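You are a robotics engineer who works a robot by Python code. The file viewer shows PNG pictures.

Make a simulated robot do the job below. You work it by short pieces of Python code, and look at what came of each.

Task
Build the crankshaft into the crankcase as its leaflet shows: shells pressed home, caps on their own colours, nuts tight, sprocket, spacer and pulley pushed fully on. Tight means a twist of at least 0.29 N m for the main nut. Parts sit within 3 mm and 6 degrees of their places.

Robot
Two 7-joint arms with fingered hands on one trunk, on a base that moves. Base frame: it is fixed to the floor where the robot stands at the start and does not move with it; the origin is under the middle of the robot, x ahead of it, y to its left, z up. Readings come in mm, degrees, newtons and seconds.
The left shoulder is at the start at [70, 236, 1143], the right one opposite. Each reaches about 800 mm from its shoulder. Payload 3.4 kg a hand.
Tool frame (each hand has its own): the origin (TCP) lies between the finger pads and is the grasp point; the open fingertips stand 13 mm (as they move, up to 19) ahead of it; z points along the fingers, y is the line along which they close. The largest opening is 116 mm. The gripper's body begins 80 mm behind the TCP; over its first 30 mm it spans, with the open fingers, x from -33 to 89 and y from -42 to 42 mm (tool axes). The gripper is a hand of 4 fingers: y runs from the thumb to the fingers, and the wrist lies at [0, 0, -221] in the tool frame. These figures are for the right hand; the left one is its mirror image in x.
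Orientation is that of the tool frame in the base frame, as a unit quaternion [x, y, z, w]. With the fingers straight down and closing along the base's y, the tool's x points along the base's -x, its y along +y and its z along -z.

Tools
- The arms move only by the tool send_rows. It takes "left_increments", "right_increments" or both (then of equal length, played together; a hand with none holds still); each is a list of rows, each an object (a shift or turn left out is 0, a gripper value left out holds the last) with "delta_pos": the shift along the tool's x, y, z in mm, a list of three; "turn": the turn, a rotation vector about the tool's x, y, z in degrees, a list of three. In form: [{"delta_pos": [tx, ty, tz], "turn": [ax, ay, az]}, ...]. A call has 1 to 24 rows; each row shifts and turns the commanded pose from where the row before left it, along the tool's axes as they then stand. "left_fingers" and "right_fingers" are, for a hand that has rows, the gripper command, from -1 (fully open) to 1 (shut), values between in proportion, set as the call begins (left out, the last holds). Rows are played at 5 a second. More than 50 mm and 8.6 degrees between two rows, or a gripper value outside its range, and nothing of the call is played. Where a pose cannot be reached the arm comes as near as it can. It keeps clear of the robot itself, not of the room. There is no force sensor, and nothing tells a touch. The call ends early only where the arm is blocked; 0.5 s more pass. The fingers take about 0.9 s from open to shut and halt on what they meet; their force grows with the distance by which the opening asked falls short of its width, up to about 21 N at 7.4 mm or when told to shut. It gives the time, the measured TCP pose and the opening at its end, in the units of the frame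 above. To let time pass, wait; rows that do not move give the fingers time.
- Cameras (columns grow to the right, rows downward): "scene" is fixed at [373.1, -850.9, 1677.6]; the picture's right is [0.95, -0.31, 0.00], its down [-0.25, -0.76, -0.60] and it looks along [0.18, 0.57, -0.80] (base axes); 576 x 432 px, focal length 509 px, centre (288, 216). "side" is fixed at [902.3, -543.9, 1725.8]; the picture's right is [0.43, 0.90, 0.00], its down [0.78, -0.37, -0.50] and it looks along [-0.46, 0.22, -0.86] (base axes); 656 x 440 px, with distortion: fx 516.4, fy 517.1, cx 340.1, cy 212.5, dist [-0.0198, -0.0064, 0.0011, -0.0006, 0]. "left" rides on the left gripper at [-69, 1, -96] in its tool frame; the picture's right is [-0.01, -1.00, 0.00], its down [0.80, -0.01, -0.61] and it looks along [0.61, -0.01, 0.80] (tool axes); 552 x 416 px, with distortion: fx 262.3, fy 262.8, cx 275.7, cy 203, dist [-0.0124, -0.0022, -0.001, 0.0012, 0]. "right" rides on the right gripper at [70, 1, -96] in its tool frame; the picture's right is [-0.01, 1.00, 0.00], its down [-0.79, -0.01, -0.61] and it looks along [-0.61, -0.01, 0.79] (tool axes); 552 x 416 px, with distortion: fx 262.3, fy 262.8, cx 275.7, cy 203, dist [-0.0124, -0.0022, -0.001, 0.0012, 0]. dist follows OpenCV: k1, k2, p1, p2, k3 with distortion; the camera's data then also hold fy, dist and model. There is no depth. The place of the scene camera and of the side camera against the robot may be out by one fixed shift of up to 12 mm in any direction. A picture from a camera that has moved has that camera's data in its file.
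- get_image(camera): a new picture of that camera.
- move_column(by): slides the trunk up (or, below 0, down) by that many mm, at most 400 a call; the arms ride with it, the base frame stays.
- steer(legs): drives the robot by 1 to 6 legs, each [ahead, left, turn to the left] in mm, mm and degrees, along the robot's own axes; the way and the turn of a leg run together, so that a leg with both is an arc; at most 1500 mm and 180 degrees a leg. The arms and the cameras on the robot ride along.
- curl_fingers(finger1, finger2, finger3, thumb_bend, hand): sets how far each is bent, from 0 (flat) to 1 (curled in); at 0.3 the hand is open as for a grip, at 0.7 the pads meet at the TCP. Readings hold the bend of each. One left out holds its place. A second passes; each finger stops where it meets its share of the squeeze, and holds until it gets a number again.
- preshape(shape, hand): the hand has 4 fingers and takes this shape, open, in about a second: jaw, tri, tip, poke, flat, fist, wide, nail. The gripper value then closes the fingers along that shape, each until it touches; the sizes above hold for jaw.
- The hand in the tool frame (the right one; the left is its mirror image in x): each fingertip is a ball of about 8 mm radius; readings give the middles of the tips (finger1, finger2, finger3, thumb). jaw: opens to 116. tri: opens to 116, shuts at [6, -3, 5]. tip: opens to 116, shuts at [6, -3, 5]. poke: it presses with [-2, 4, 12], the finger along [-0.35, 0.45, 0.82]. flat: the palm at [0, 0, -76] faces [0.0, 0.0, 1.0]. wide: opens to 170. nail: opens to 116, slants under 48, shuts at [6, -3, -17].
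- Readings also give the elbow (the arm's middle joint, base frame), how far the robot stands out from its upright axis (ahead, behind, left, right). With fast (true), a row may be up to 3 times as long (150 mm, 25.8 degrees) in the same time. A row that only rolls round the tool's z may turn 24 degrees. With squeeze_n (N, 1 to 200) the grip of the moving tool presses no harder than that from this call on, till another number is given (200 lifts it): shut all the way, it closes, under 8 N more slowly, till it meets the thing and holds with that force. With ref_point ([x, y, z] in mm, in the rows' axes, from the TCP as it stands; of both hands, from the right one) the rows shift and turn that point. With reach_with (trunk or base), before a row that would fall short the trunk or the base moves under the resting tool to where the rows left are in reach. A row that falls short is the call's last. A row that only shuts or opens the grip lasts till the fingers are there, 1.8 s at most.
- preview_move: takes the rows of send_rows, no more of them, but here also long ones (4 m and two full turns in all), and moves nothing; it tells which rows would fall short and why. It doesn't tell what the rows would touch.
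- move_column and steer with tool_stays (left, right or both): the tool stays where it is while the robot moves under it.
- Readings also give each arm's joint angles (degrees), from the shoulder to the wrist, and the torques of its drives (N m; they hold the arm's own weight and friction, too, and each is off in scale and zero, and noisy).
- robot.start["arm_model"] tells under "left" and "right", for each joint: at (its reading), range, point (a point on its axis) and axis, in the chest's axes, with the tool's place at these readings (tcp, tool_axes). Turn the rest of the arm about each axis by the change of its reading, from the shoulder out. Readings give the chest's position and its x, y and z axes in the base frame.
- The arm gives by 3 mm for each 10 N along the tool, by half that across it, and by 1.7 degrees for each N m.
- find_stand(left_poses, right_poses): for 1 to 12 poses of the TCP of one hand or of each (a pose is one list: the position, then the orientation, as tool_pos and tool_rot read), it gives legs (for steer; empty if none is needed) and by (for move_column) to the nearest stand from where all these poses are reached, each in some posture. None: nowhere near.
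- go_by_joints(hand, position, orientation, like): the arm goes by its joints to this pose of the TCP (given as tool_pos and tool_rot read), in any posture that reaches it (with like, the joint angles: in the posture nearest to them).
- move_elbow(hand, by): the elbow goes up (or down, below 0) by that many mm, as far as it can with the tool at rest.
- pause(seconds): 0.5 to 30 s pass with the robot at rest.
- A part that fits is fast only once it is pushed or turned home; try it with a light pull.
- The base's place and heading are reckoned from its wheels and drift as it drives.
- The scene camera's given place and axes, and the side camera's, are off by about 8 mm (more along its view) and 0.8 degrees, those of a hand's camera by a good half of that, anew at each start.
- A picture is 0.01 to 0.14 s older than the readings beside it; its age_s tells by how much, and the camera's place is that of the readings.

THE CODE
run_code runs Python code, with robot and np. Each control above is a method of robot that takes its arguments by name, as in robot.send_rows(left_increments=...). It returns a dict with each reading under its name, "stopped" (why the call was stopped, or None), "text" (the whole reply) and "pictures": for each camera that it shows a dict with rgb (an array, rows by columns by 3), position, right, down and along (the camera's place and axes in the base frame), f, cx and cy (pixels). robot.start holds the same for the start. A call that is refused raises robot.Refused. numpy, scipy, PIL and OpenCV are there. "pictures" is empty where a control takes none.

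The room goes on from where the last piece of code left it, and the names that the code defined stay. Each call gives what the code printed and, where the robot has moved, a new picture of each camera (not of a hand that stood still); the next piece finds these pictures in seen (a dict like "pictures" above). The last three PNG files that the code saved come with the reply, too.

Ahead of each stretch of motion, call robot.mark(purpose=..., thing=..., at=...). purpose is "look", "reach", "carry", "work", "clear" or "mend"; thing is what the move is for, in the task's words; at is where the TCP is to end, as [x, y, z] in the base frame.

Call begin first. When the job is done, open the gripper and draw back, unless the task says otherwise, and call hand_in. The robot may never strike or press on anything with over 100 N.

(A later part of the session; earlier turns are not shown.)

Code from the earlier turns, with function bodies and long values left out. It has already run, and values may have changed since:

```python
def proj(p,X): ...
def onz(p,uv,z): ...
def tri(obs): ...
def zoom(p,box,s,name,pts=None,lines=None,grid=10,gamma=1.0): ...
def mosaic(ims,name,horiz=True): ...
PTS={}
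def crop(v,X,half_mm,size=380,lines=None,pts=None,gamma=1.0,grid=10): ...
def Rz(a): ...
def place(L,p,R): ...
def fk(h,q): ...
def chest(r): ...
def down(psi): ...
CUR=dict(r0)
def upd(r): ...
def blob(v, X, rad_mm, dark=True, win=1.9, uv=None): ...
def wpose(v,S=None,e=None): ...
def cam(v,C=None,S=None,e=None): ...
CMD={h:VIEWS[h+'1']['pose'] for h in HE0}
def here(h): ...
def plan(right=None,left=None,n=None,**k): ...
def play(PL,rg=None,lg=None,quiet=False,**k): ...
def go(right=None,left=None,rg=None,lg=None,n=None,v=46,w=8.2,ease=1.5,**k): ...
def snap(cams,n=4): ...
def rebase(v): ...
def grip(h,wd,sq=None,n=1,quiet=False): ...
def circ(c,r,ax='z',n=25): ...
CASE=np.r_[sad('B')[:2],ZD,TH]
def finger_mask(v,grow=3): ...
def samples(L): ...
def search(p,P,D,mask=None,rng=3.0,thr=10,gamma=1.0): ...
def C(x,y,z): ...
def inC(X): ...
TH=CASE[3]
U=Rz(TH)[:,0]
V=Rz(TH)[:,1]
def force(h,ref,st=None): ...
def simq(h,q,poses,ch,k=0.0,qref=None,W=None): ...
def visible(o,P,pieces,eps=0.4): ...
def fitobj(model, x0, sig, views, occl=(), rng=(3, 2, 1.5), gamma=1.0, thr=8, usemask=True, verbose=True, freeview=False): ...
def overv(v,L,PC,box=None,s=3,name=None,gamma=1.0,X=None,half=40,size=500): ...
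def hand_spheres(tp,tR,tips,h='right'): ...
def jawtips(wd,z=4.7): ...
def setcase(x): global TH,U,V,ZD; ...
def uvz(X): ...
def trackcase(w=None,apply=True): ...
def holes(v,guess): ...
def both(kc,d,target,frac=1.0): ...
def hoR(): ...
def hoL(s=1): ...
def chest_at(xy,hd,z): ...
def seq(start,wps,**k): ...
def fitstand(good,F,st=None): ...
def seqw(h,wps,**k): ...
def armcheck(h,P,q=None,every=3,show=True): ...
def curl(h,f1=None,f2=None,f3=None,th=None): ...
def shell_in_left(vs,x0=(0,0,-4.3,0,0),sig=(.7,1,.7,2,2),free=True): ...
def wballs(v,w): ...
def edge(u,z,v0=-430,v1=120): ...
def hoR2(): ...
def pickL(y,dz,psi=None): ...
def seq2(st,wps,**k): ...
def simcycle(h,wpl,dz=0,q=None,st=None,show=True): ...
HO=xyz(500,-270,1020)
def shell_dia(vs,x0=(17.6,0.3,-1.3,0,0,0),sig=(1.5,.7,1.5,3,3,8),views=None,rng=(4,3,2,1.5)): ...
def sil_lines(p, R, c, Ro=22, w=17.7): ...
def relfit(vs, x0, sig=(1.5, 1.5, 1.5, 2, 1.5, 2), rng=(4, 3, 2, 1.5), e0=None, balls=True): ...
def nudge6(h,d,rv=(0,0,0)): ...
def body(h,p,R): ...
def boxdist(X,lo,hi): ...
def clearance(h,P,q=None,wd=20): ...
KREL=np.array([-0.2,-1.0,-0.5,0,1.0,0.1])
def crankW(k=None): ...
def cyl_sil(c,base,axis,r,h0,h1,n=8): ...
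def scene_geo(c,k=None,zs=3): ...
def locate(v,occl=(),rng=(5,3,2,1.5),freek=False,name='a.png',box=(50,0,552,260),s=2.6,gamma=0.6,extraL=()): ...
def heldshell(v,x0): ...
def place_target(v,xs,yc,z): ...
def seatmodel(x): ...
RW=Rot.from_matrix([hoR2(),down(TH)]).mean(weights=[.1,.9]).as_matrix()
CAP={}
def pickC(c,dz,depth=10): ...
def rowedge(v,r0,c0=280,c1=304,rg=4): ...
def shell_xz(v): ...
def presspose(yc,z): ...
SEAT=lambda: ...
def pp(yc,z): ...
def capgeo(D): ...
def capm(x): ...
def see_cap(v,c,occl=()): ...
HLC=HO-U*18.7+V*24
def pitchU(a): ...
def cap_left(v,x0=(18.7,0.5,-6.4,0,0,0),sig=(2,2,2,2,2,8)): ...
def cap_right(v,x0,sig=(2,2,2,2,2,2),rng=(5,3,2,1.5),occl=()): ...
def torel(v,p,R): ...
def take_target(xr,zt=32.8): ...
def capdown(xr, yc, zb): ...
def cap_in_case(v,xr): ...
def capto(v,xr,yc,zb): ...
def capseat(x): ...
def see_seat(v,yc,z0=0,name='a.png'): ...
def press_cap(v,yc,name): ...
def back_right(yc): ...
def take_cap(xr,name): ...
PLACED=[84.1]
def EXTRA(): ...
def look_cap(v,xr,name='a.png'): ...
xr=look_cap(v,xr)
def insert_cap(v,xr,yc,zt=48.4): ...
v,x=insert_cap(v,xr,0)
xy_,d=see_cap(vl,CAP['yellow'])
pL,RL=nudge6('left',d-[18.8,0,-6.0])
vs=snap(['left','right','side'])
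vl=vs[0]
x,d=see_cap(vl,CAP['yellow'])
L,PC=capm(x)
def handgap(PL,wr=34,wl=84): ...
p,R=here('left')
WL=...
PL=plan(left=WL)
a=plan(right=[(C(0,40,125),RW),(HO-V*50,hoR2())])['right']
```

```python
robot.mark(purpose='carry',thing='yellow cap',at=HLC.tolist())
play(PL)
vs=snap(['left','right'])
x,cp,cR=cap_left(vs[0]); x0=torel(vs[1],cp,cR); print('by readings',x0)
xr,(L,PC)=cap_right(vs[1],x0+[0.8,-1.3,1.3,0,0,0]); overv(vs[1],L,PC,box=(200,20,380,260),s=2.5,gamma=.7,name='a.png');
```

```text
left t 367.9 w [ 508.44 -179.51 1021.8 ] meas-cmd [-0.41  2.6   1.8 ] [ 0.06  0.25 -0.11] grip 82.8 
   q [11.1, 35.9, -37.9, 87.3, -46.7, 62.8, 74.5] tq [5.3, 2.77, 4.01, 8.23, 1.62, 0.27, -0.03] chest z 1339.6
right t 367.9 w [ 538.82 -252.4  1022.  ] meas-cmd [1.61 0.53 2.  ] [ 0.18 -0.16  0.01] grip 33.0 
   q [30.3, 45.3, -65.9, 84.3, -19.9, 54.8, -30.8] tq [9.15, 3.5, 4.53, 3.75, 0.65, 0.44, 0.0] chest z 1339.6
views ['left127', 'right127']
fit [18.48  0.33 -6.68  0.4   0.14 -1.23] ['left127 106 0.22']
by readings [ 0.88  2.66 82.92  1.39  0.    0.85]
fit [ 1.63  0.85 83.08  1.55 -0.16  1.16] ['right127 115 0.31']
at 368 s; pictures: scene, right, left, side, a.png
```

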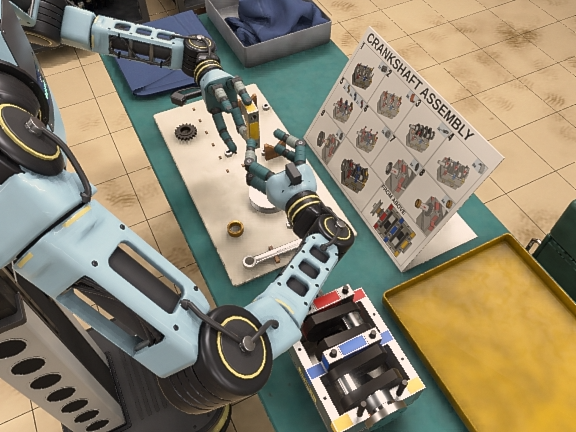

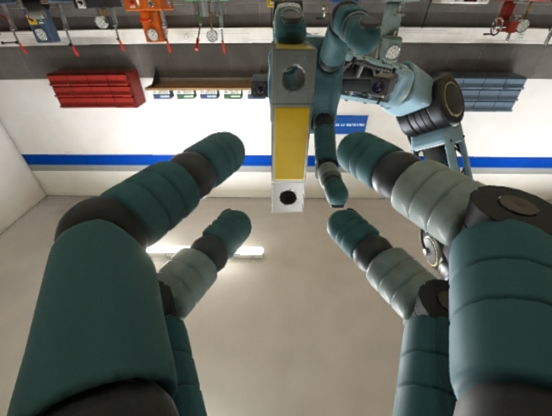

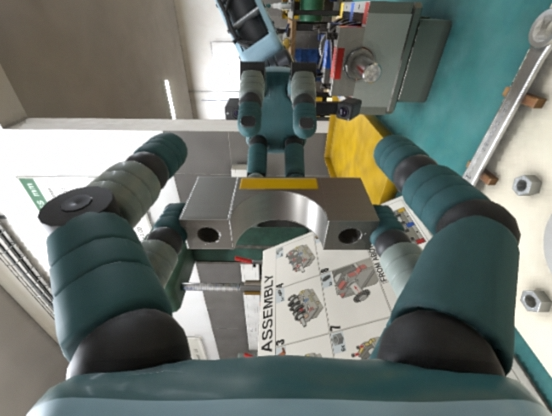

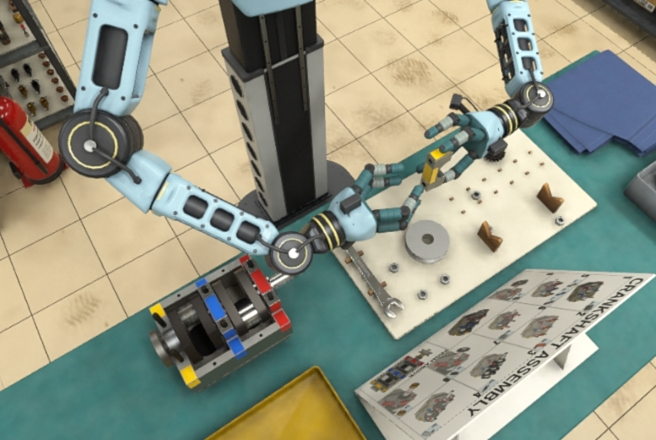

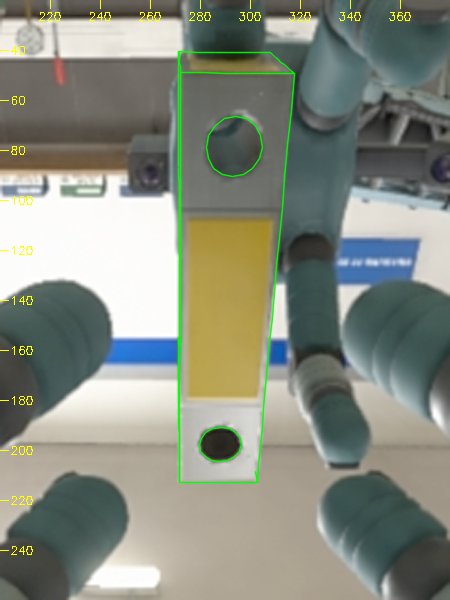

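```python
xr,vs=take_cap(xr,'yellow cap')
```

```text
right t 369.6 w [ 527.26 -202.05 1020.2 ] meas-cmd [-1.84  1.19  1.4 ] [0.3  0.09 0.07] grip 33.0 
   q [30.2, 39.3, -67.3, 85.0, -21.3, 47.9, -29.6] tq [9.1, 2.21, 4.35, 4.35, 0.59, 0.36, 0.02] chest z 1339.6
views ['right128']
fit [-0.26 -1.41 32.19  0.65  0.52 -0.17] ['right128 83 0.29']
right t 370.9 w [ 527.46 -201.55 1020.2 ] meas-cmd [-1.64  1.69  1.4 ] [ 0.25 -0.08  0.13] grip 18.4 
   q [30.2, 39.2, -67.3, 84.9, -21.2, 47.9, -29.6] tq [8.33, 2.89, 4.18, 4.05, 0.52, 0.66, 0.02] chest z 1339.6
   tips [[19.3, 15.6, 4.2], [-19.2, 14.8, 3.5], [-19.2, -15.1, 4.7], [18.7, -14.2, 4.4]]
views ['right129']
fit [ 0.17 -1.37 30.59  2.95  1.02 -0.31] ['right129 81 0.41']
left t 373.3 w [ 507.75 -179.2  1021.6 ] meas-cmd [-1.11  2.9   1.6 ] [-0.1   0.24 -0.11] grip 115.6 
   q [11.1, 36.0, -37.9, 87.4, -46.7, 62.8, 74.5] tq [4.28, 2.61, 2.88, 6.59, 0.78, 0.08, -0.01] chest z 1339.6
   tips [[-19.1, 66.5, 5.2], [19.1, 66.5, 4.7], [19.1, -66.5, 5.4], [-19.0, -65.5, 5.0]]
views ['right130', 'left130']
fit [ 0.35 -1.23 30.5   2.9   1.21 -0.01] ['right130 89 0.27']
at 373 s; pictures: scene, right, left, side, a.png
```

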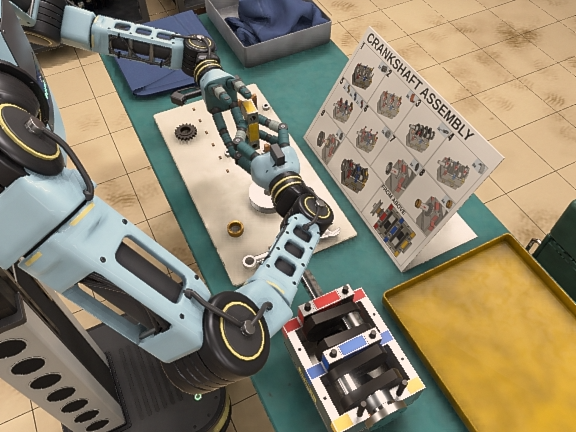

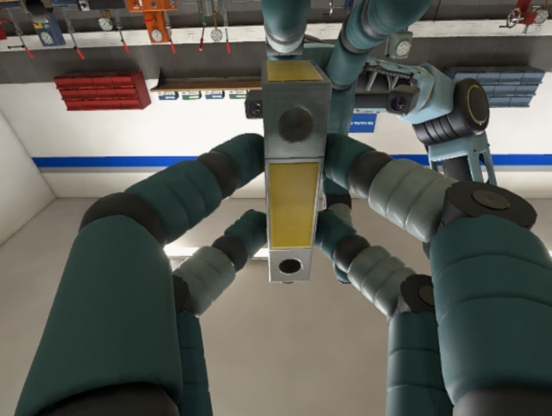

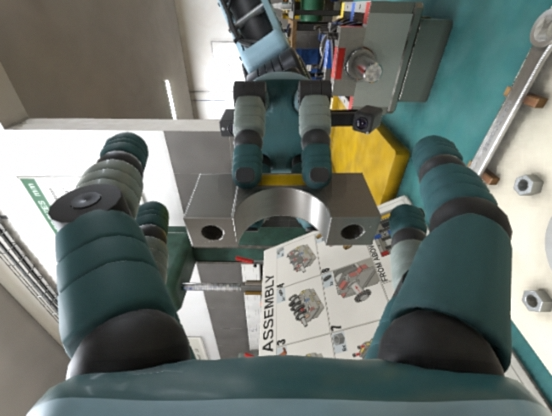

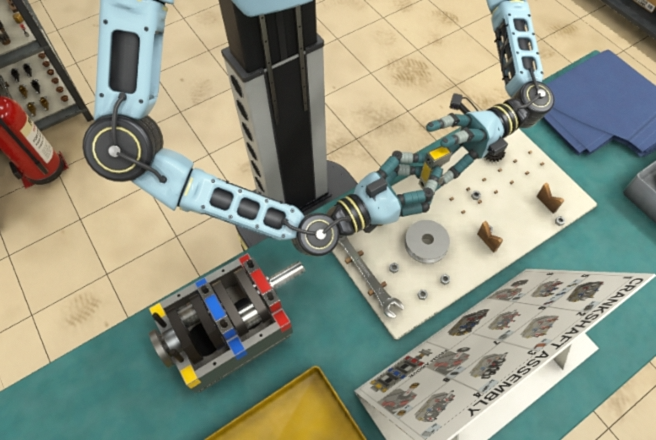

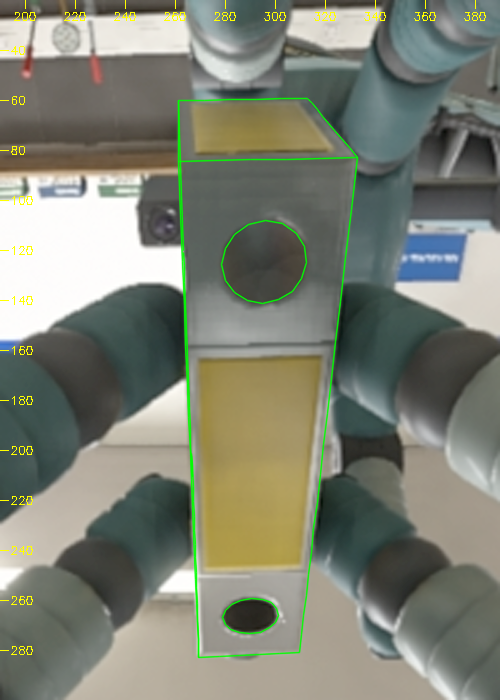

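```python
rebase(vs[0]); rebase(vs[1]); pl,Rl=here('left'); pr,Rr=here('right')
pc,Rc=capdown(np.r_[xr[0]-0.6,0.4,32,0,0,0],-84.1,62); ps=np.r_[PTS['sprock'][:2],930]
WR=[(pr-V*30,Rr,20),(C(0,20,135),RW),(pc+[0,0,22],Rc),(pc,Rc,20)]; WL=[(pl+V*30,Rl,15),(ps,down(TH+180))]
PL=plan(right=WR,left=WL,v=42); clearance('right',PL['right']); Q=armcheck('left',PL['left'],every=6)
robot.mark(purpose='carry',thing='yellow cap',at=capdown(xr,-84.1,16)[0].tolist())
play(PL,lg=70)
vs=snap(['right','left']); v=vs[0]; vl=vs[1]
xr=look_cap(v,np.r_[xr[0]-0.6,0.4,32,0.5,0,0])
```

```text
right 21 case clearance 27 lowest 924 end q [ 60  88 -81  98 -94  69 102] margin J4 19
0 [ 11  36 -38  87 -47  63  75] elbow [ 217  100 1116] wrist [ 481  -20 1021] tcp [ 481 -241 1021]
6 [ 11  51 -38  96 -53  60  83] elbow [ 205  157 1162] wrist [ 471   41 1069] tcp [ 471 -171 1004]
12 [ 17  69 -45 111 -81  56 109] elbow [ 202  202 1234] wrist [ 452   54 1141] tcp [452 -85 970]
18 [  23   71  -52  119 -116   72  133] elbow [ 206  205 1244] wrist [ 432   20 1156] tcp [432   0 935]
20 [  23   70  -53  120 -121   76  136] elbow [ 208  203 1240] wrist [ 429   13 1151] tcp [429  13 930]
right t 378.8 w [ 572.65 -690.37  994.9 ] meas-cmd [-2.8  -1.38  1.58] [-0.01  0.11  0.19] grip 18.3 
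   q [56.1, 88.5, -77.0, 99.8, -94.6, 69.7, 102.6] tq [7.32, 7.4, 6.81, 0.72, -0.02, 0.06, 0.07] chest z 1338.9
left t 378.8 w [425.17  66.77 929.1 ] meas-cmd [ 1.46 -1.81 -0.9 ] [-0.13  0.22 -0.04] grip 69.9 
   q [23.5, 70.2, -54.1, 119.4, -120.9, 75.2, 135.7] tq [3.63, 8.99, 4.58, 3.48, 0.01, -0.05, -0.01] chest z 1338.9
views ['right131', 'left131']
fit [-0.17 -0.89 31.75  1.89 -0.32  0.11] ['right131 77 0.27']
right131 n 190 med 0.40 eps [ 0.4   0.18 -0.1   0.04 -0.04 -0.  ] crank 
tool in case [ -2.71 -85.44  96.14] [0.07 0.2  0.18] cmd [ -0.25 -84.5   94.  ]
cap in case [ -2.64 -86.28  64.38] rot [-1.8  -0.13  0.08] holes [array([-36.64, -86.32,  64.31]), array([ 31.36, -86.23,  64.46])]
at 379 s; pictures: scene, right, left, side, a.png
```

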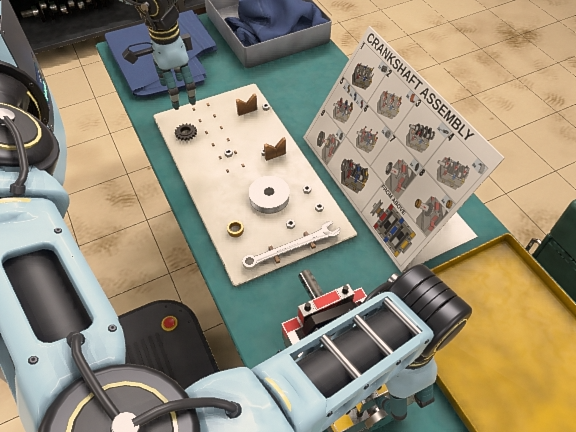

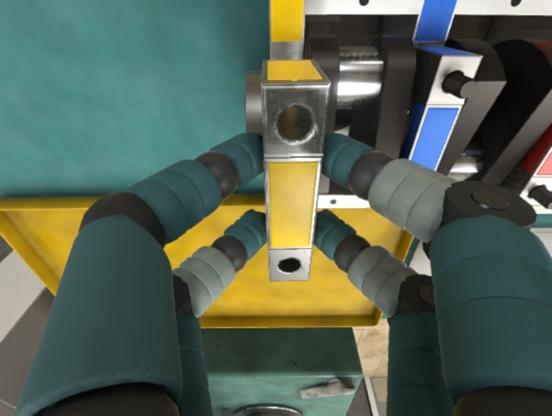

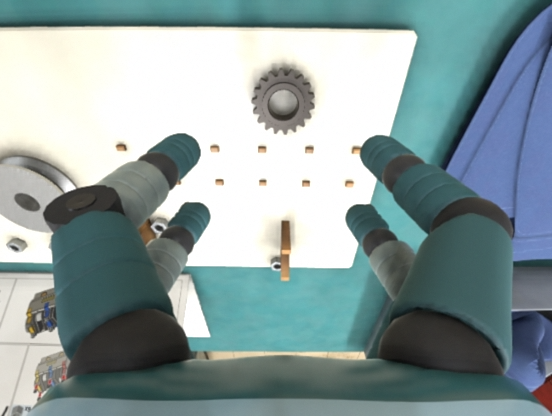

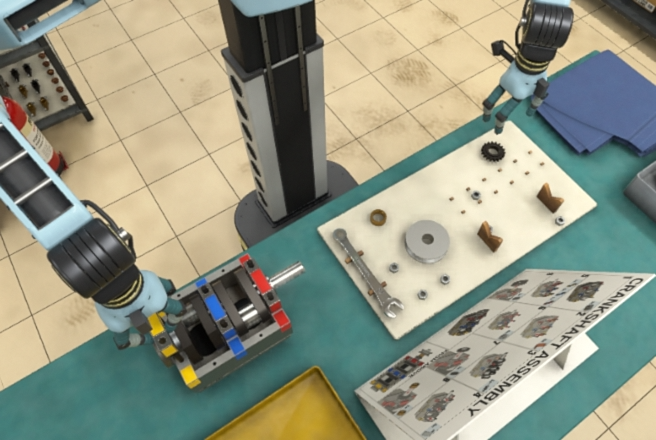

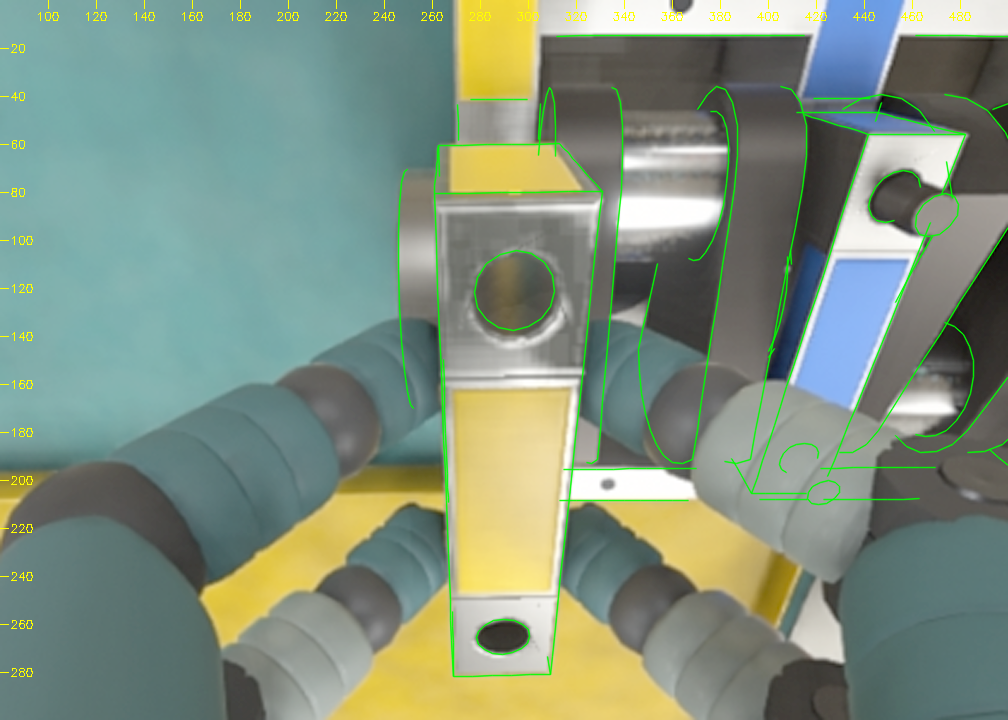

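```python
p,R=capto(v,xr,-84.1,53.8); go(right=[(p,R,8)],ease=1)
v=snap(['right'])[0]; xr=look_cap(v,xr)
```

```text
right t 379.9 w [ 576.88 -687.92  984.6 ] meas-cmd [-1.11 -0.43  1.86] [ 0.16 -0.02 -0.19] grip 18.3 
   q [55.4, 86.8, -77.3, 96.9, -92.7, 68.1, 100.9] tq [7.47, 6.57, 6.66, 0.41, 0.14, -0.05, -0.01] chest z 1338.9
views ['right132']
fit [-0.15 -1.55 31.72  3.03 -0.35  0.24] ['right132 86 0.32']
right132 n 185 med 0.30 eps [ 0.18 -0.1  -0.86  0.02 -0.06 -0.13] crank 
tool in case [  2.39 -83.9   85.79] [ 1.93  0.32 -0.31] cmd [  2.46 -83.32  83.43]
cap in case [  2.5  -84.37  54.03] rot [-1.08 -0.29 -0.55] holes [array([-31.5 , -84.05,  53.86]), array([ 36.49, -84.69,  54.2 ])]
at 380 s; pictures: scene, right, side, a.png
```

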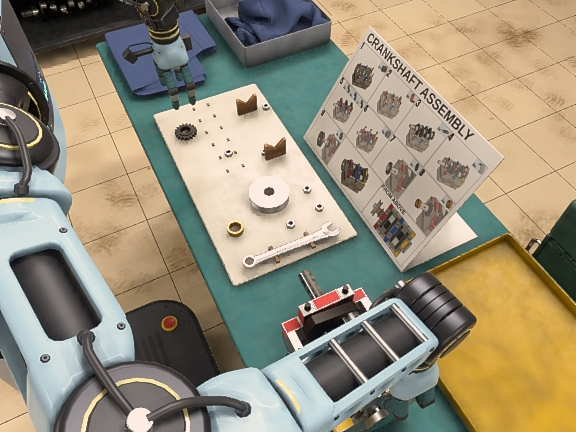

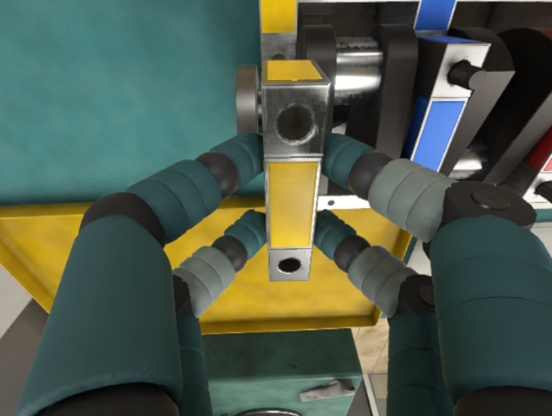

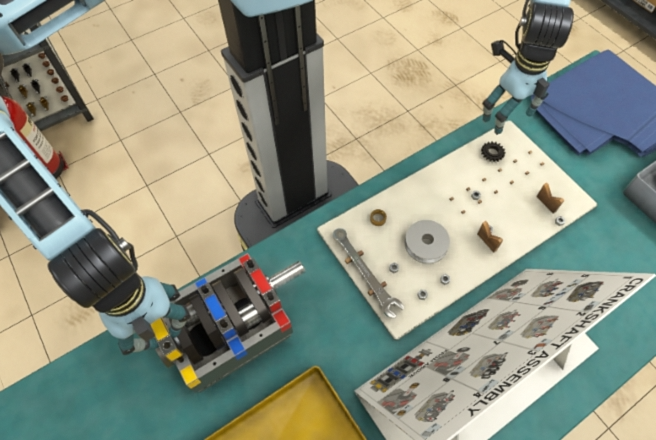

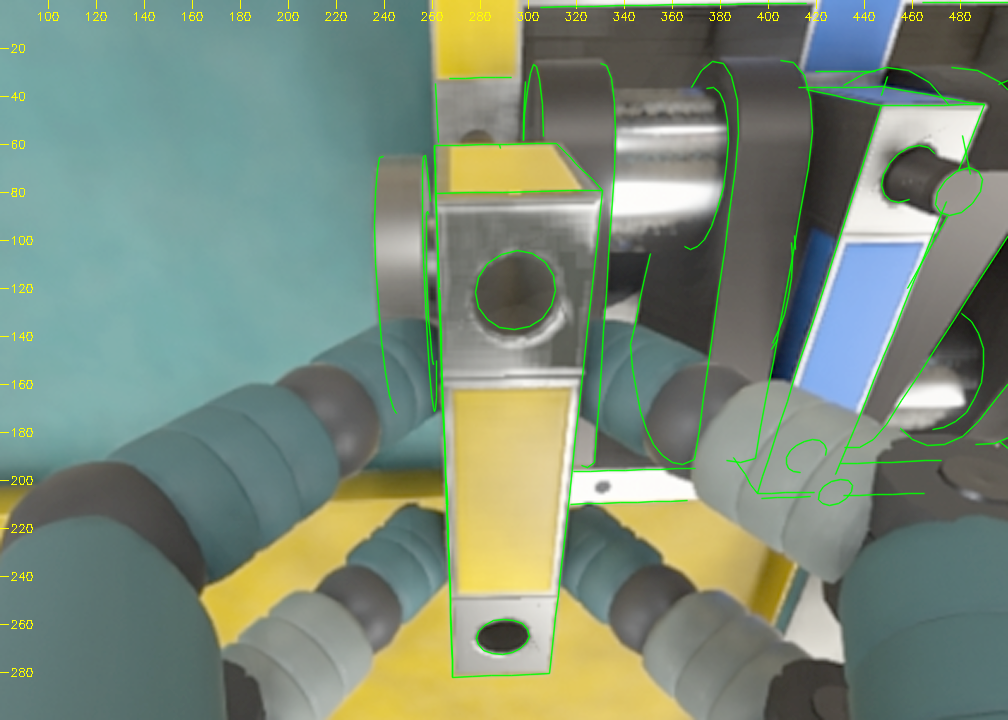

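```python
p,R=capto(v,np.r_[xr[:3],2.6,xr[4:]],-84.1,53.2); go(right=[(p-U*0.4,R,8)],ease=0.01)
v=snap(['right'])[0]; xr=look_cap(v,xr,None)
tp,tR=wpose(v); e=inC(tp+tR@xr[:3])-[0,-84.1,0]
x=None
if np.abs(e[:2]).max()<1.3: v,x=insert_cap(v,xr,-84.1,zt=49)
```

```text
right t 380.5 w [ 574.69 -686.79  984.2 ] meas-cmd [-0.61  1.15  2.28] [ 0.23 -0.01 -0.17] grip 18.3 
   q [55.2, 87.0, -77.4, 96.8, -91.8, 68.0, 99.8] tq [7.32, 7.61, 6.54, 0.39, 0.12, 0.0, -0.01] chest z 1338.9
views ['right133']
fit [-0.31 -2.24 31.85  4.15 -0.47  0.02] ['right133 80 0.36']
right133 n 204 med 0.35 eps [ 0.47 -0.63 -0.09 -0.03 -0.02 -0.02] crank 
tool in case [  0.46 -83.    85.02] [2.55 0.7  0.35] cmd [ -0.28 -83.41  82.6 ]
cap in case [  0.58 -83.79  53.11] rot [-1.53 -0.13  0.35] holes [array([-33.42, -84.  ,  53.03]), array([ 34.58, -83.58,  53.18])]
right t 381.7 w [ 574.57 -688.99  974.7 ] meas-cmd [-0.24 -0.69  1.89] [ 0.24 -0.13 -0.17] grip 19.0 
   q [54.3, 86.6, -77.9, 96.1, -92.0, 66.6, 99.5] tq [6.6, 6.08, 5.77, 1.0, 0.47, 0.25, 0.05] chest z 1340.9
   push on the world F [ 1.03  2.19 -2.14] M [-0.2   0.58 -0.03]
views ['right134']
fit [-1.8  -1.76 32.53  3.13 -0.37  0.33] ['right134 87 0.29']
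right134 n 181 med 0.36 eps [-0.01 -0.71 -0.13  0.05 -0.   -0.14] crank 
tool in case [ -0.92 -84.88  75.96] [2.66 0.68 0.16] cmd [ -0.8  -83.69  73.49]
cap in case [  0.71 -85.08  43.37] rot [-0.4  -0.06 -0.15] holes [array([-33.29, -84.99,  43.34]), array([ 34.71, -85.17,  43.4 ])]
right t 383.1 w [ 574.15 -689.99  947.  ] meas-cmd [-0.64 -1.69  1.15] [ 0.24 -0.12 -0.28] grip 17.9 
   q [51.9, 84.3, -79.2, 93.4, -92.8, 62.9, 99.3] tq [6.33, 6.16, 5.16, 1.59, 0.55, 0.31, -0.03] chest z 1340.9
   push on the world F [-2.07  2.9  -2.15] M [-0.24 -0.01  0.02]
views ['right135']
fit [-2.04 -2.09 32.54  3.48 -0.82  0.11] ['right135 93 0.36']
right135 n 139 med 0.33 eps [-0.26  0.61  0.14  0.04  0.02 -0.17] crank 
tool in case [ -1.43 -84.6   48.68] [2.56 0.68 0.05] cmd [ -0.8  -83.69  46.53]
cap in case [  0.42 -85.2   16.07] rot [-0.85 -0.48 -0.04] holes [array([-33.58, -85.17,  15.78]), array([ 34.42, -85.22,  16.35])]
right t 384.3 w [ 572.88 -688.27  948.1 ] meas-cmd [-1.94  0.01  2.25] [ 0.11 -0.02 -0.17] grip 32.2 
   q [51.9, 84.2, -79.2, 93.2, -92.6, 63.0, 99.0] tq [6.85, 7.53, 5.38, 0.7, 0.06, 0.0, 0.01] chest z 1340.8
   tips [[18.9, 24.7, 5.6], [-19.5, 23.0, 4.1], [-19.1, -24.2, 4.2], [18.1, -24.4, 3.7]]
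views ['right136']
right136 n 180 med 0.39 eps [ 0.22 -0.23 -0.86 -0.06  0.01 -0.04] crank 
tool in case [ -1.99 -83.83  48.71] [2.47 0.79 0.29] cmd [ -0.8  -83.69  46.53]
fit [ -0.18 -85.01  -0.2    0.22  -0.24   0.9 ] ['right136 114 0.32']
at 384 s; pictures: scene, right, side, a.png
```

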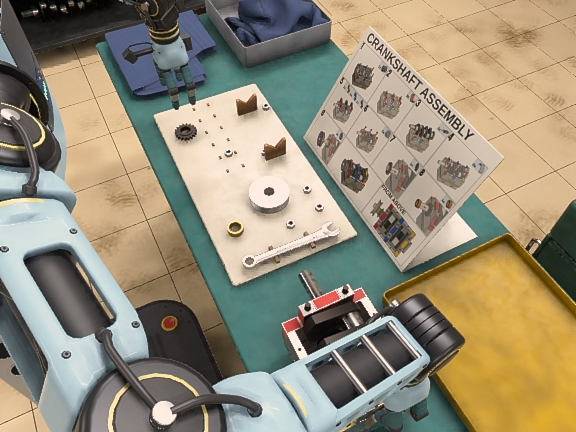

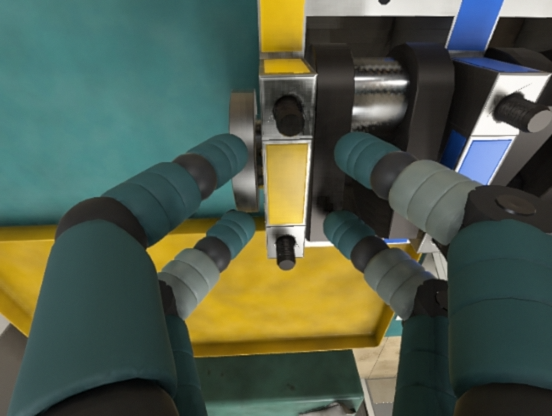

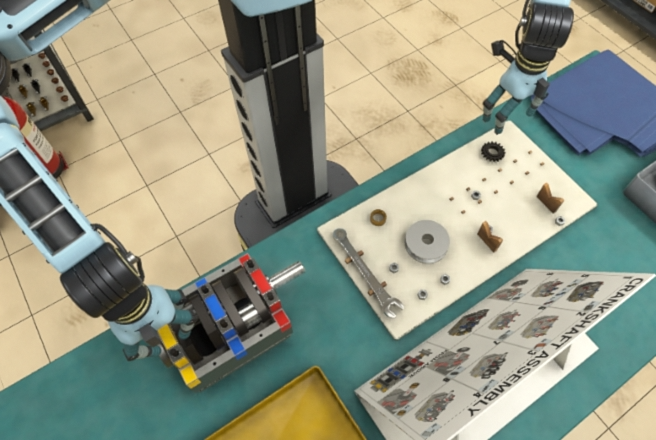

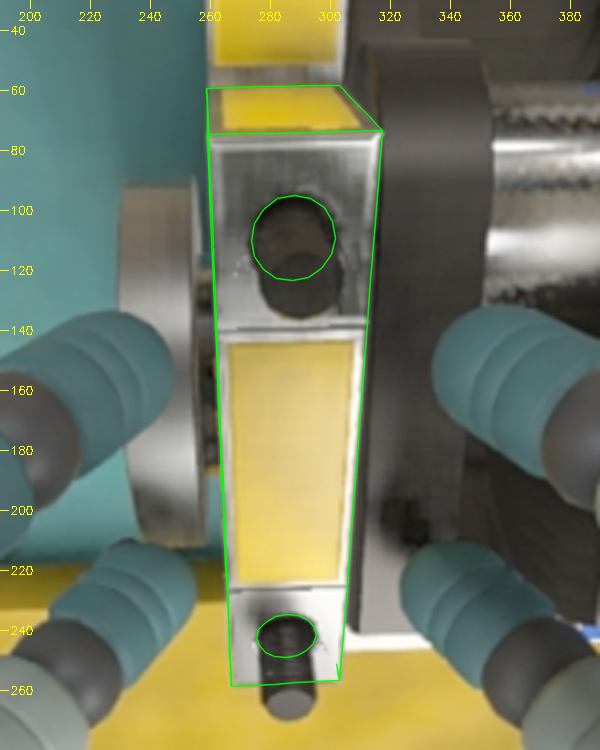

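```python
F=press_cap(v,-84.3,'yellow cap'); PLACED.append(-84.1)
mosaic([zoom(cam('right59'),(195,230,275,310),9,None,grid=0),zoom(cam('left59'),(320,60,480,220),4.5,None,grid=0)],'a.png')
mosaic([zoom(cam('right59'),(250,0,470,140),5,None,grid=0,gamma=1.3)],'b.png')
mosaic([zoom(cam('left126'),(215,215,385,290),6,None,grid=0,gamma=1.3),zoom(cam('left121'),(225,175,435,240),5,None,grid=0,gamma=1.3)],'c.png',False);
```

```text
right t 387.6 w [ 575.  -686.5  948.7] meas-cmd [-1.87  1.99  9.56] [-0.03  0.26  0.12] grip 0.1 
   q [52.0, 83.2, -79.0, 94.1, -96.7, 63.8, 102.4] tq [0.9, 3.35, -0.31, 0.32, 0.2, -0.17, -0.01] chest z 1340.5
   push on the world F [  1.5   -0.44 -21.75] M [0.42 0.16 0.04]
[[19.1, 6.4, 4.9], [-18.8, 5.3, 4.2], [-19.1, -4.7, 3.6], [17.7, -4.2, 3.6]]
at 388 s; pictures: scene, right, side, a.png, b.png, c.png
```

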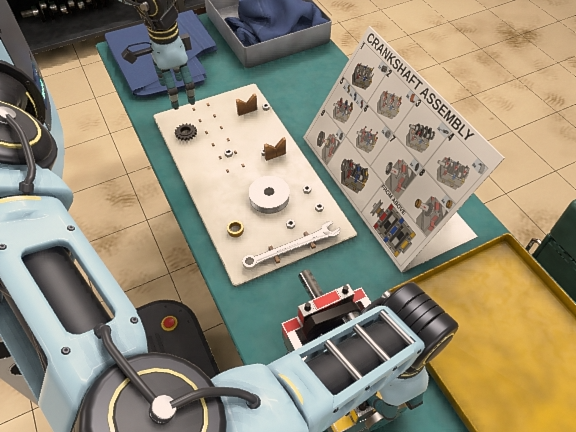

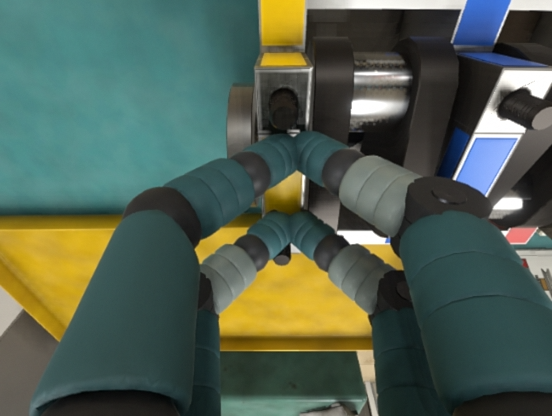

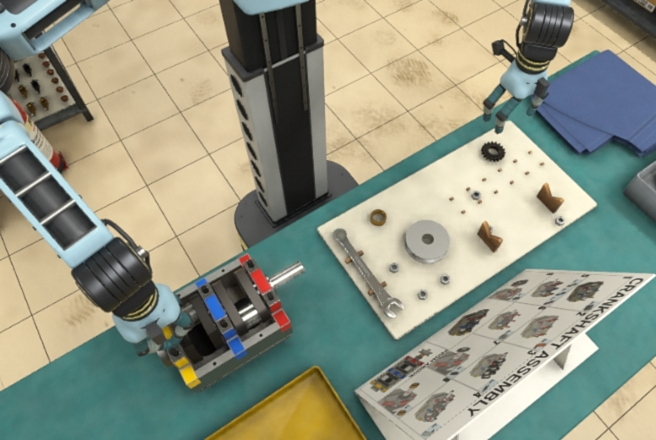

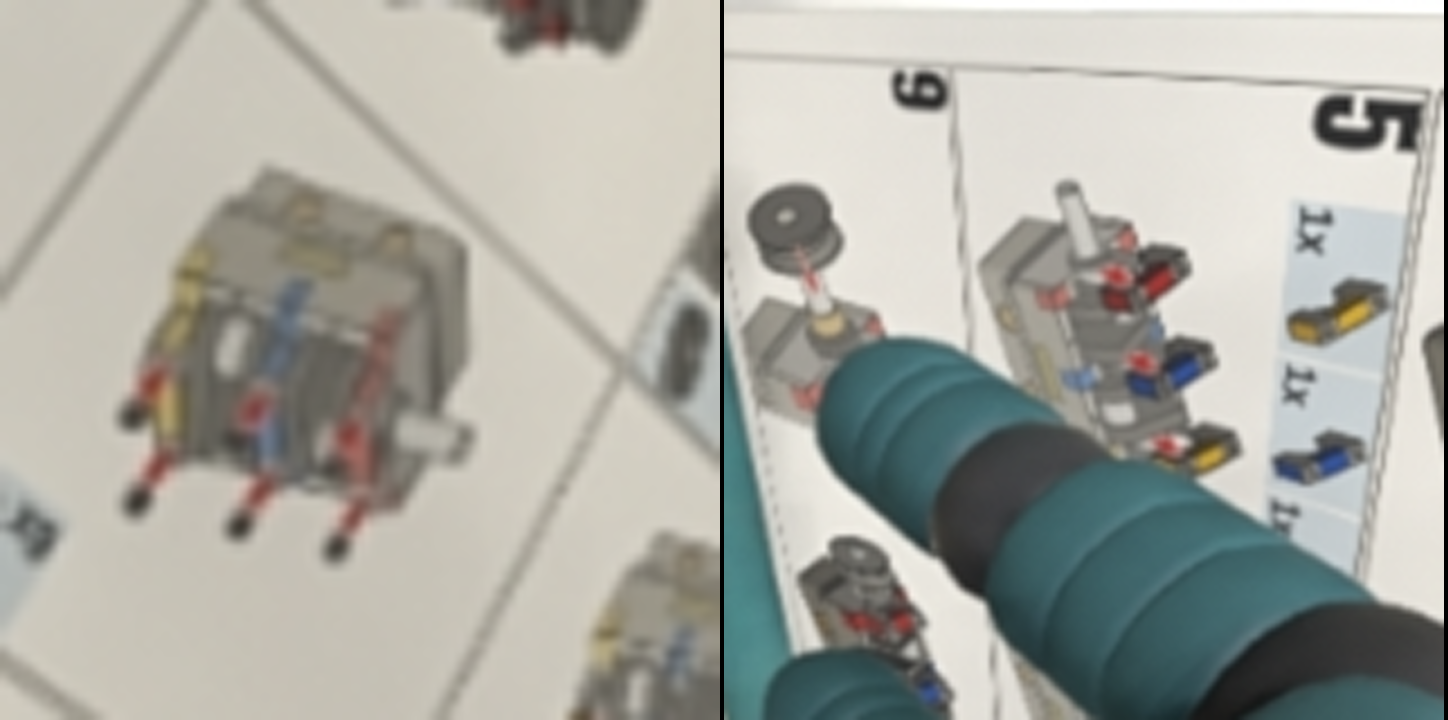

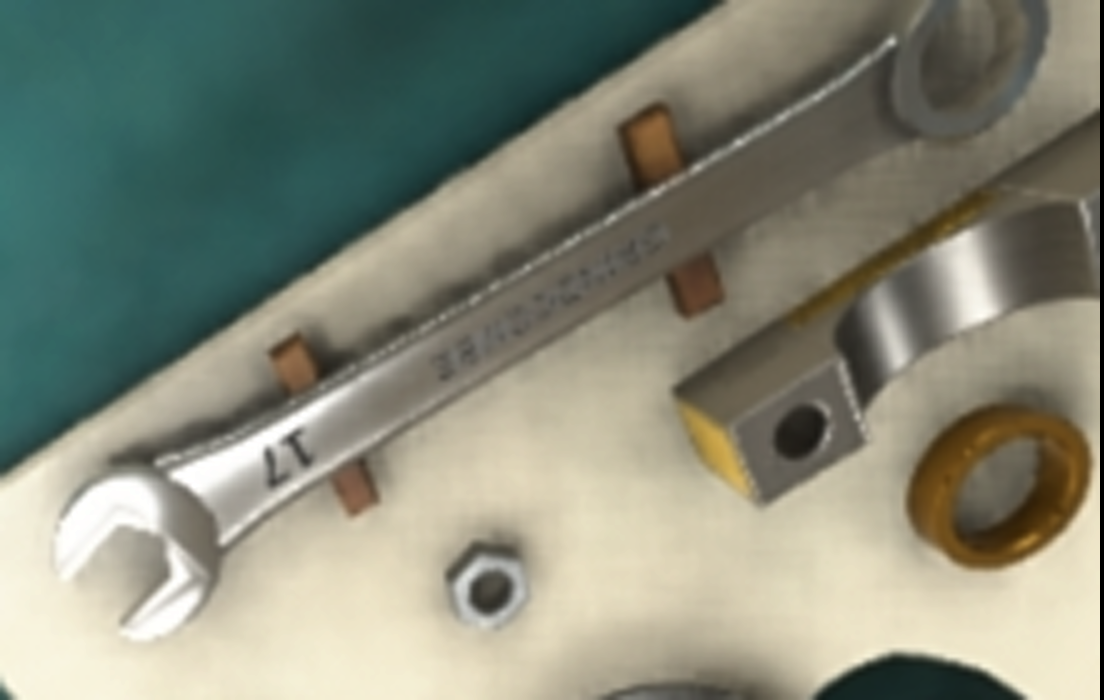

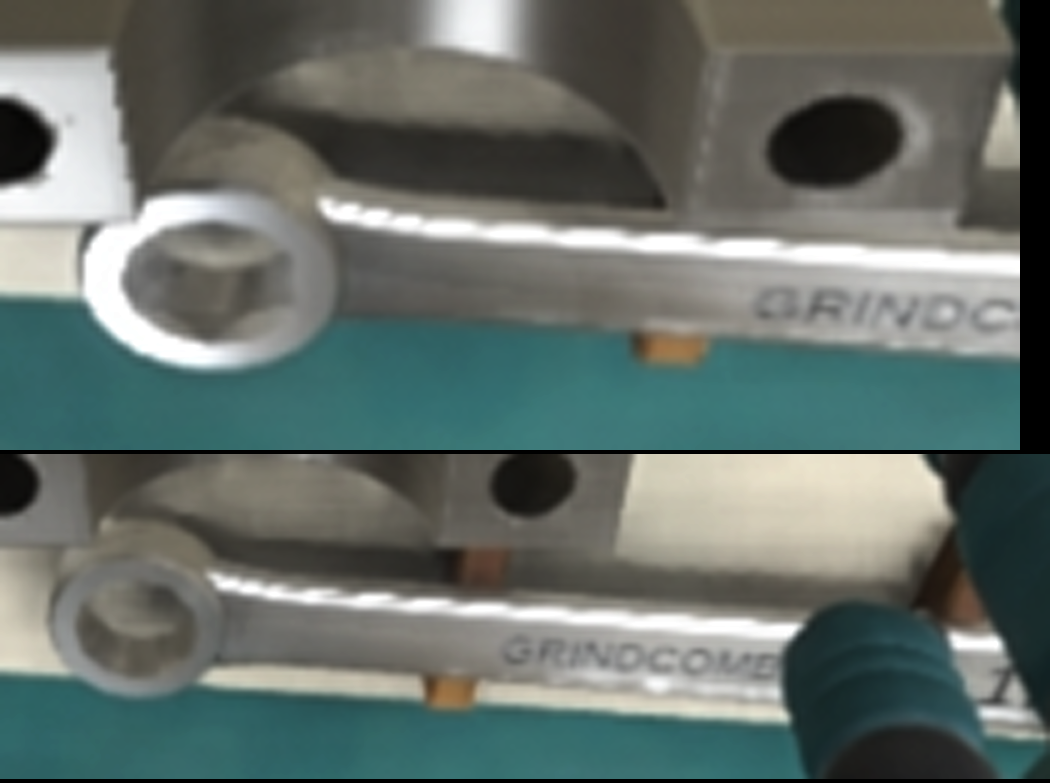

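```python
def nutgeo(af=17,h=9,rh=5):
    # origin in the middle of the top face; flats face +-y
    c=af/np.sqrt(3); P=np.array([[c*np.cos(a),c*np.sin(a),0] for a in np.radians(np.arange(0,361,60))]); L=[]
    for a,b in zip(P[:-1],P[1:]):
        L+=[np.linspace(a,b,4),np.linspace(a,b,4)-[0,0,h],np.linspace(a,a-[0,0,h],4)]
    L.append(circ([0,0,0],rh,n=13)); return L,[np.r_[P[:6],P[:6]-[0,0,h]]]
NUTD=np.array([17,9,5.])
def nutm(x):
    L,P=nutgeo(*(x[4:] if len(x)>4 else NUTD)); return place(L,x[:3],Rz(x[3])),place(P,x[:3],Rz(x[3]))
PTS['nut5']=np.array([632,93,799.2]); PTS['nut6']=onz(cam('left110'),(295,271),799.2); print(PTS['nut6'])
NV={'nut1':['right59','left121','right111','right110'],'nut2':['right59','left60','left61','left103'],'nut3':['right59','left60','left61','left59'],'nut4':['left101','left102','left92','left110'],'nut5':['left131','left84','left92','right59'],'nut6':['left110','left116','left59','left75']}
mosaic([mosaic([crop(v,PTS[n],16,250,pts=[PTS[n]],grid=0) for n in NV for v in [NV[n][k]]],None) for k in range(4)],'a.png',False);
```

```text
[577.45 -52.81 799.2 ]
at 388 s; pictures: a.png
```

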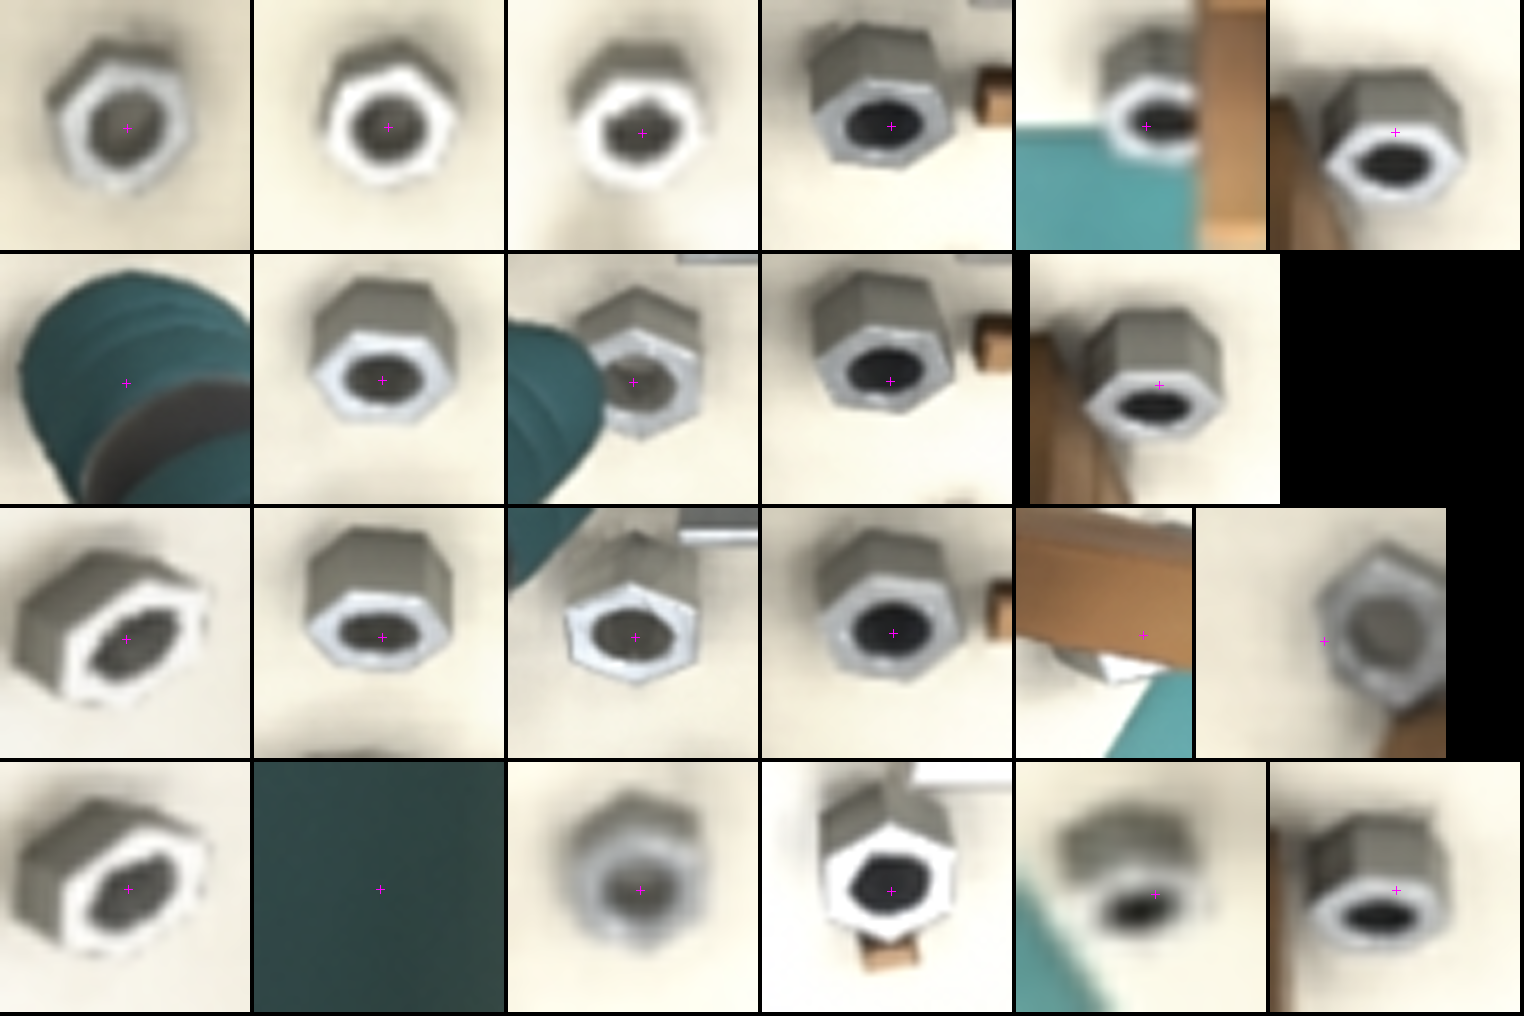

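```python
PTS['nut6']=tri([(cam(v),blob(v,PTS['nut6']+[8,0,0],5,win=1.5)) for v in ['left110','left116','left59','left75']])[0]; print(PTS['nut6'])
PTS['nut5']=np.array([634.5,95,799.2])
def fit_nut(n,views,free=False,yaws=(0,15,30,45),x0=None,sig=(2,2,.5,20),rng=(2.5,2,1.5),occl=()):
    best=None
    for a in yaws:
        x=np.r_[PTS[n] if x0 is None else x0,a]
        x=fitobj(nutm,np.r_[x,NUTD] if free else x,list(sig)+([1,1,1] if free else []),views,rng=rng,verbose=False,gamma=0.8,occl=occl)
        L,PC=nutm(x); P,D=samples(L); sc=0
        for v in views:
            p=cam(v); vi=np.where(visible(p['position'],P,list(PC)+list(occl)))[0]; i,u,nn=search(p,P[vi],D[vi],finger_mask(v,2),1.5,8,0.8)
            if len(i): sc+=np.exp(-(((proj(p,P[vi][i])-u)*nn).sum(1)/0.45)**2).sum()
        if best is None or sc>best[0]: best=(sc,x)
    x=best[1]; x[3]%=60; return x
NV={'nut1':['right59','right111','right110'],'nut2':['right59','left60','left61'],'nut3':['right59','left60','left61'],'nut4':['left101','left102','left92'],'nut5':['left131','right59'],'nut6':['left110','left116','left75']}
x=fit_nut('nut4',NV['nut4'],True); print(x); x=fit_nut('nut3',NV['nut3'],True); print(x)
NUT={n:fit_nut(n,NV[n]) for n in NV}
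for n in NUT: print(n,NUT[n],uvz(NUT[n][:3]))
mosaic([mosaic([overv(NV[n][k],*nutm(NUT[n]),X=NUT[n][:3],half=16,size=250) for n in NV],None) for k in range(2)],'a.png',False);
```

```text
[584.73 -60.62 792.25]
[504.88 -31.97 796.16  56.76  17.47   9.41   5.11]
[ 642.65 -190.99  799.06   29.21   16.76    9.35    5.15]
nut1 [ 577.85 -269.74  800.93   28.1 ] [ 538.3  -341.92  800.93]
nut2 [ 650.93 -246.58  799.03   54.77] [ 613.74 -328.37  799.03]
nut3 [ 642.67 -190.97  799.06   29.24] [ 612.72 -272.15  799.06]
nut4 [504.34 -30.32 797.77  56.8 ] [496.23 -95.03 797.77]
nut5 [633.04  95.65 797.67  30.16] [640.09  13.32 797.67]
nut6 [587.32 -58.67 792.04   5.93] [ 574.87 -133.83  792.04]
at 388 s; pictures: a.png
```

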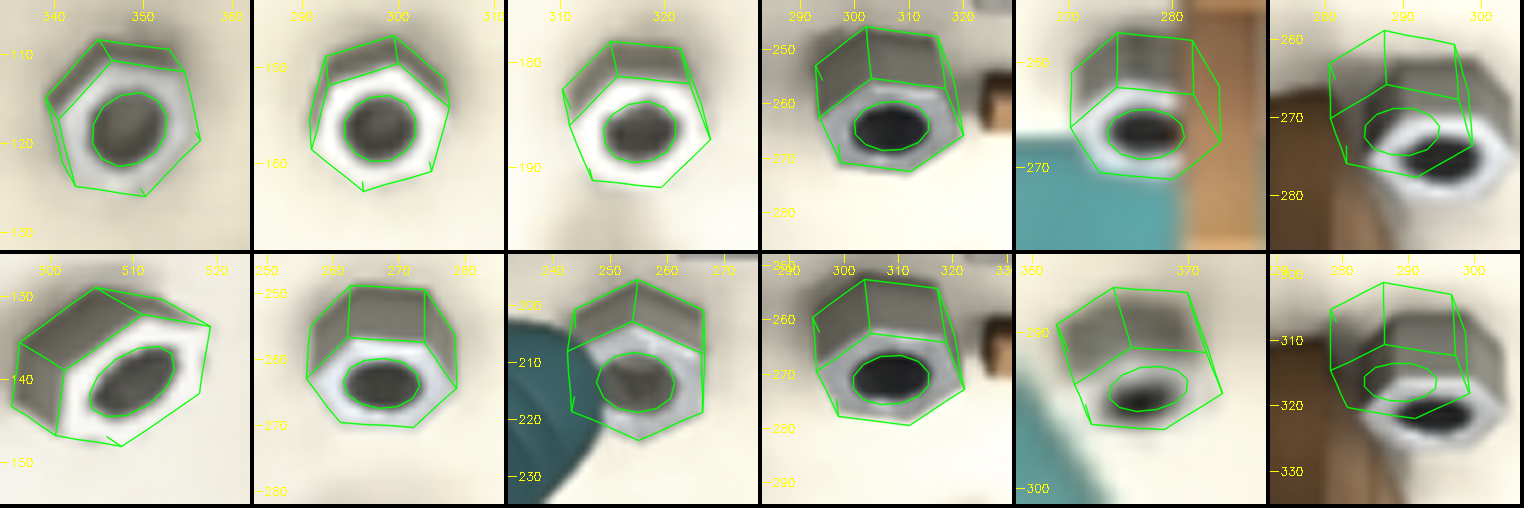

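```python
NUTD[:]=[17,9.3,5.1]
for n in NUT: NUT[n][2]=799.5
n1=NUT['nut1']; Rn=down(n1[3]); pn=n1[:3]-Rn@[19,0,0]
robot.mark(purpose='reach',thing='main nut',at=pn.tolist())
PL=plan(right=[(C(0,-84,62),down(TH),18),(C(0,-70,85),down(TH),35),(C(0,130,80),down(TH+12)),(pn+[0,0,75],Rn)]); Q=clearance('right',PL['right']); print(Q[-1].round())
play(PL,rg=40,squeeze_n=200)
upd(robot.preshape(shape='nail',hand='right')); print(CUR['right_fingertips'],CUR['right_bend'],CUR['right_grip_width'])
v=snap(['right'])[0]; x=fit_nut('nut1',[v],yaws=(n1[3],),x0=n1[:3],sig=(2,2,.2,5),rng=(4,3,2,1.5)); print(x); overv(v,*nutm(x),X=x[:3],half=25,size=400,name='a.png');
```

```text
right 14 case clearance 60 lowest 942 end q [  55   17  -85   71 -120   74  127] margin J4 29
[  55.   17.  -85.   71. -120.   74.  127.]
right t 391.1 w [ 592.44 -258.69  879.1 ] meas-cmd [-2.19  2.08  4.6 ] [-0.11 -0.03  0.02] grip 40.4 
   q [56.0, 17.4, -85.6, 73.6, -120.2, 75.5, 129.0] tq [11.75, -0.78, 4.78, 2.46, -0.06, -0.04, 0.05] chest z 1339.3
[[19.1, 64.9, 5.1], [-18.9, 64.4, 4.8], [-18.9, -64.0, 4.8], [18.3, -65.5, 4.3]] [0.31, 0.31, 0.31, 0.3] 115.2
Traceback (most recent call last):
  File "code180", line 8, in <module>
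    v=snap(['right'])[0]; x=fit_nut('nut1',[v],yaws=(n1[3],),x0=n1[:3],sig=(2,2,.2,5),rng=(4,3,2,1.5)); print(x); overv(v,*nutm(x),X=x[:3],half=25,size=400,name='a.png');
      ~~~~^^^^^^^^^^^
  File "code16", line 59, in snap
    o=_snap(cams,n)
  File "code13", line 8, in snap
    NV[0]+=1; out=[]
    ~~^^^
KeyError: 0
at 392 s; pictures: scene, right, side
```

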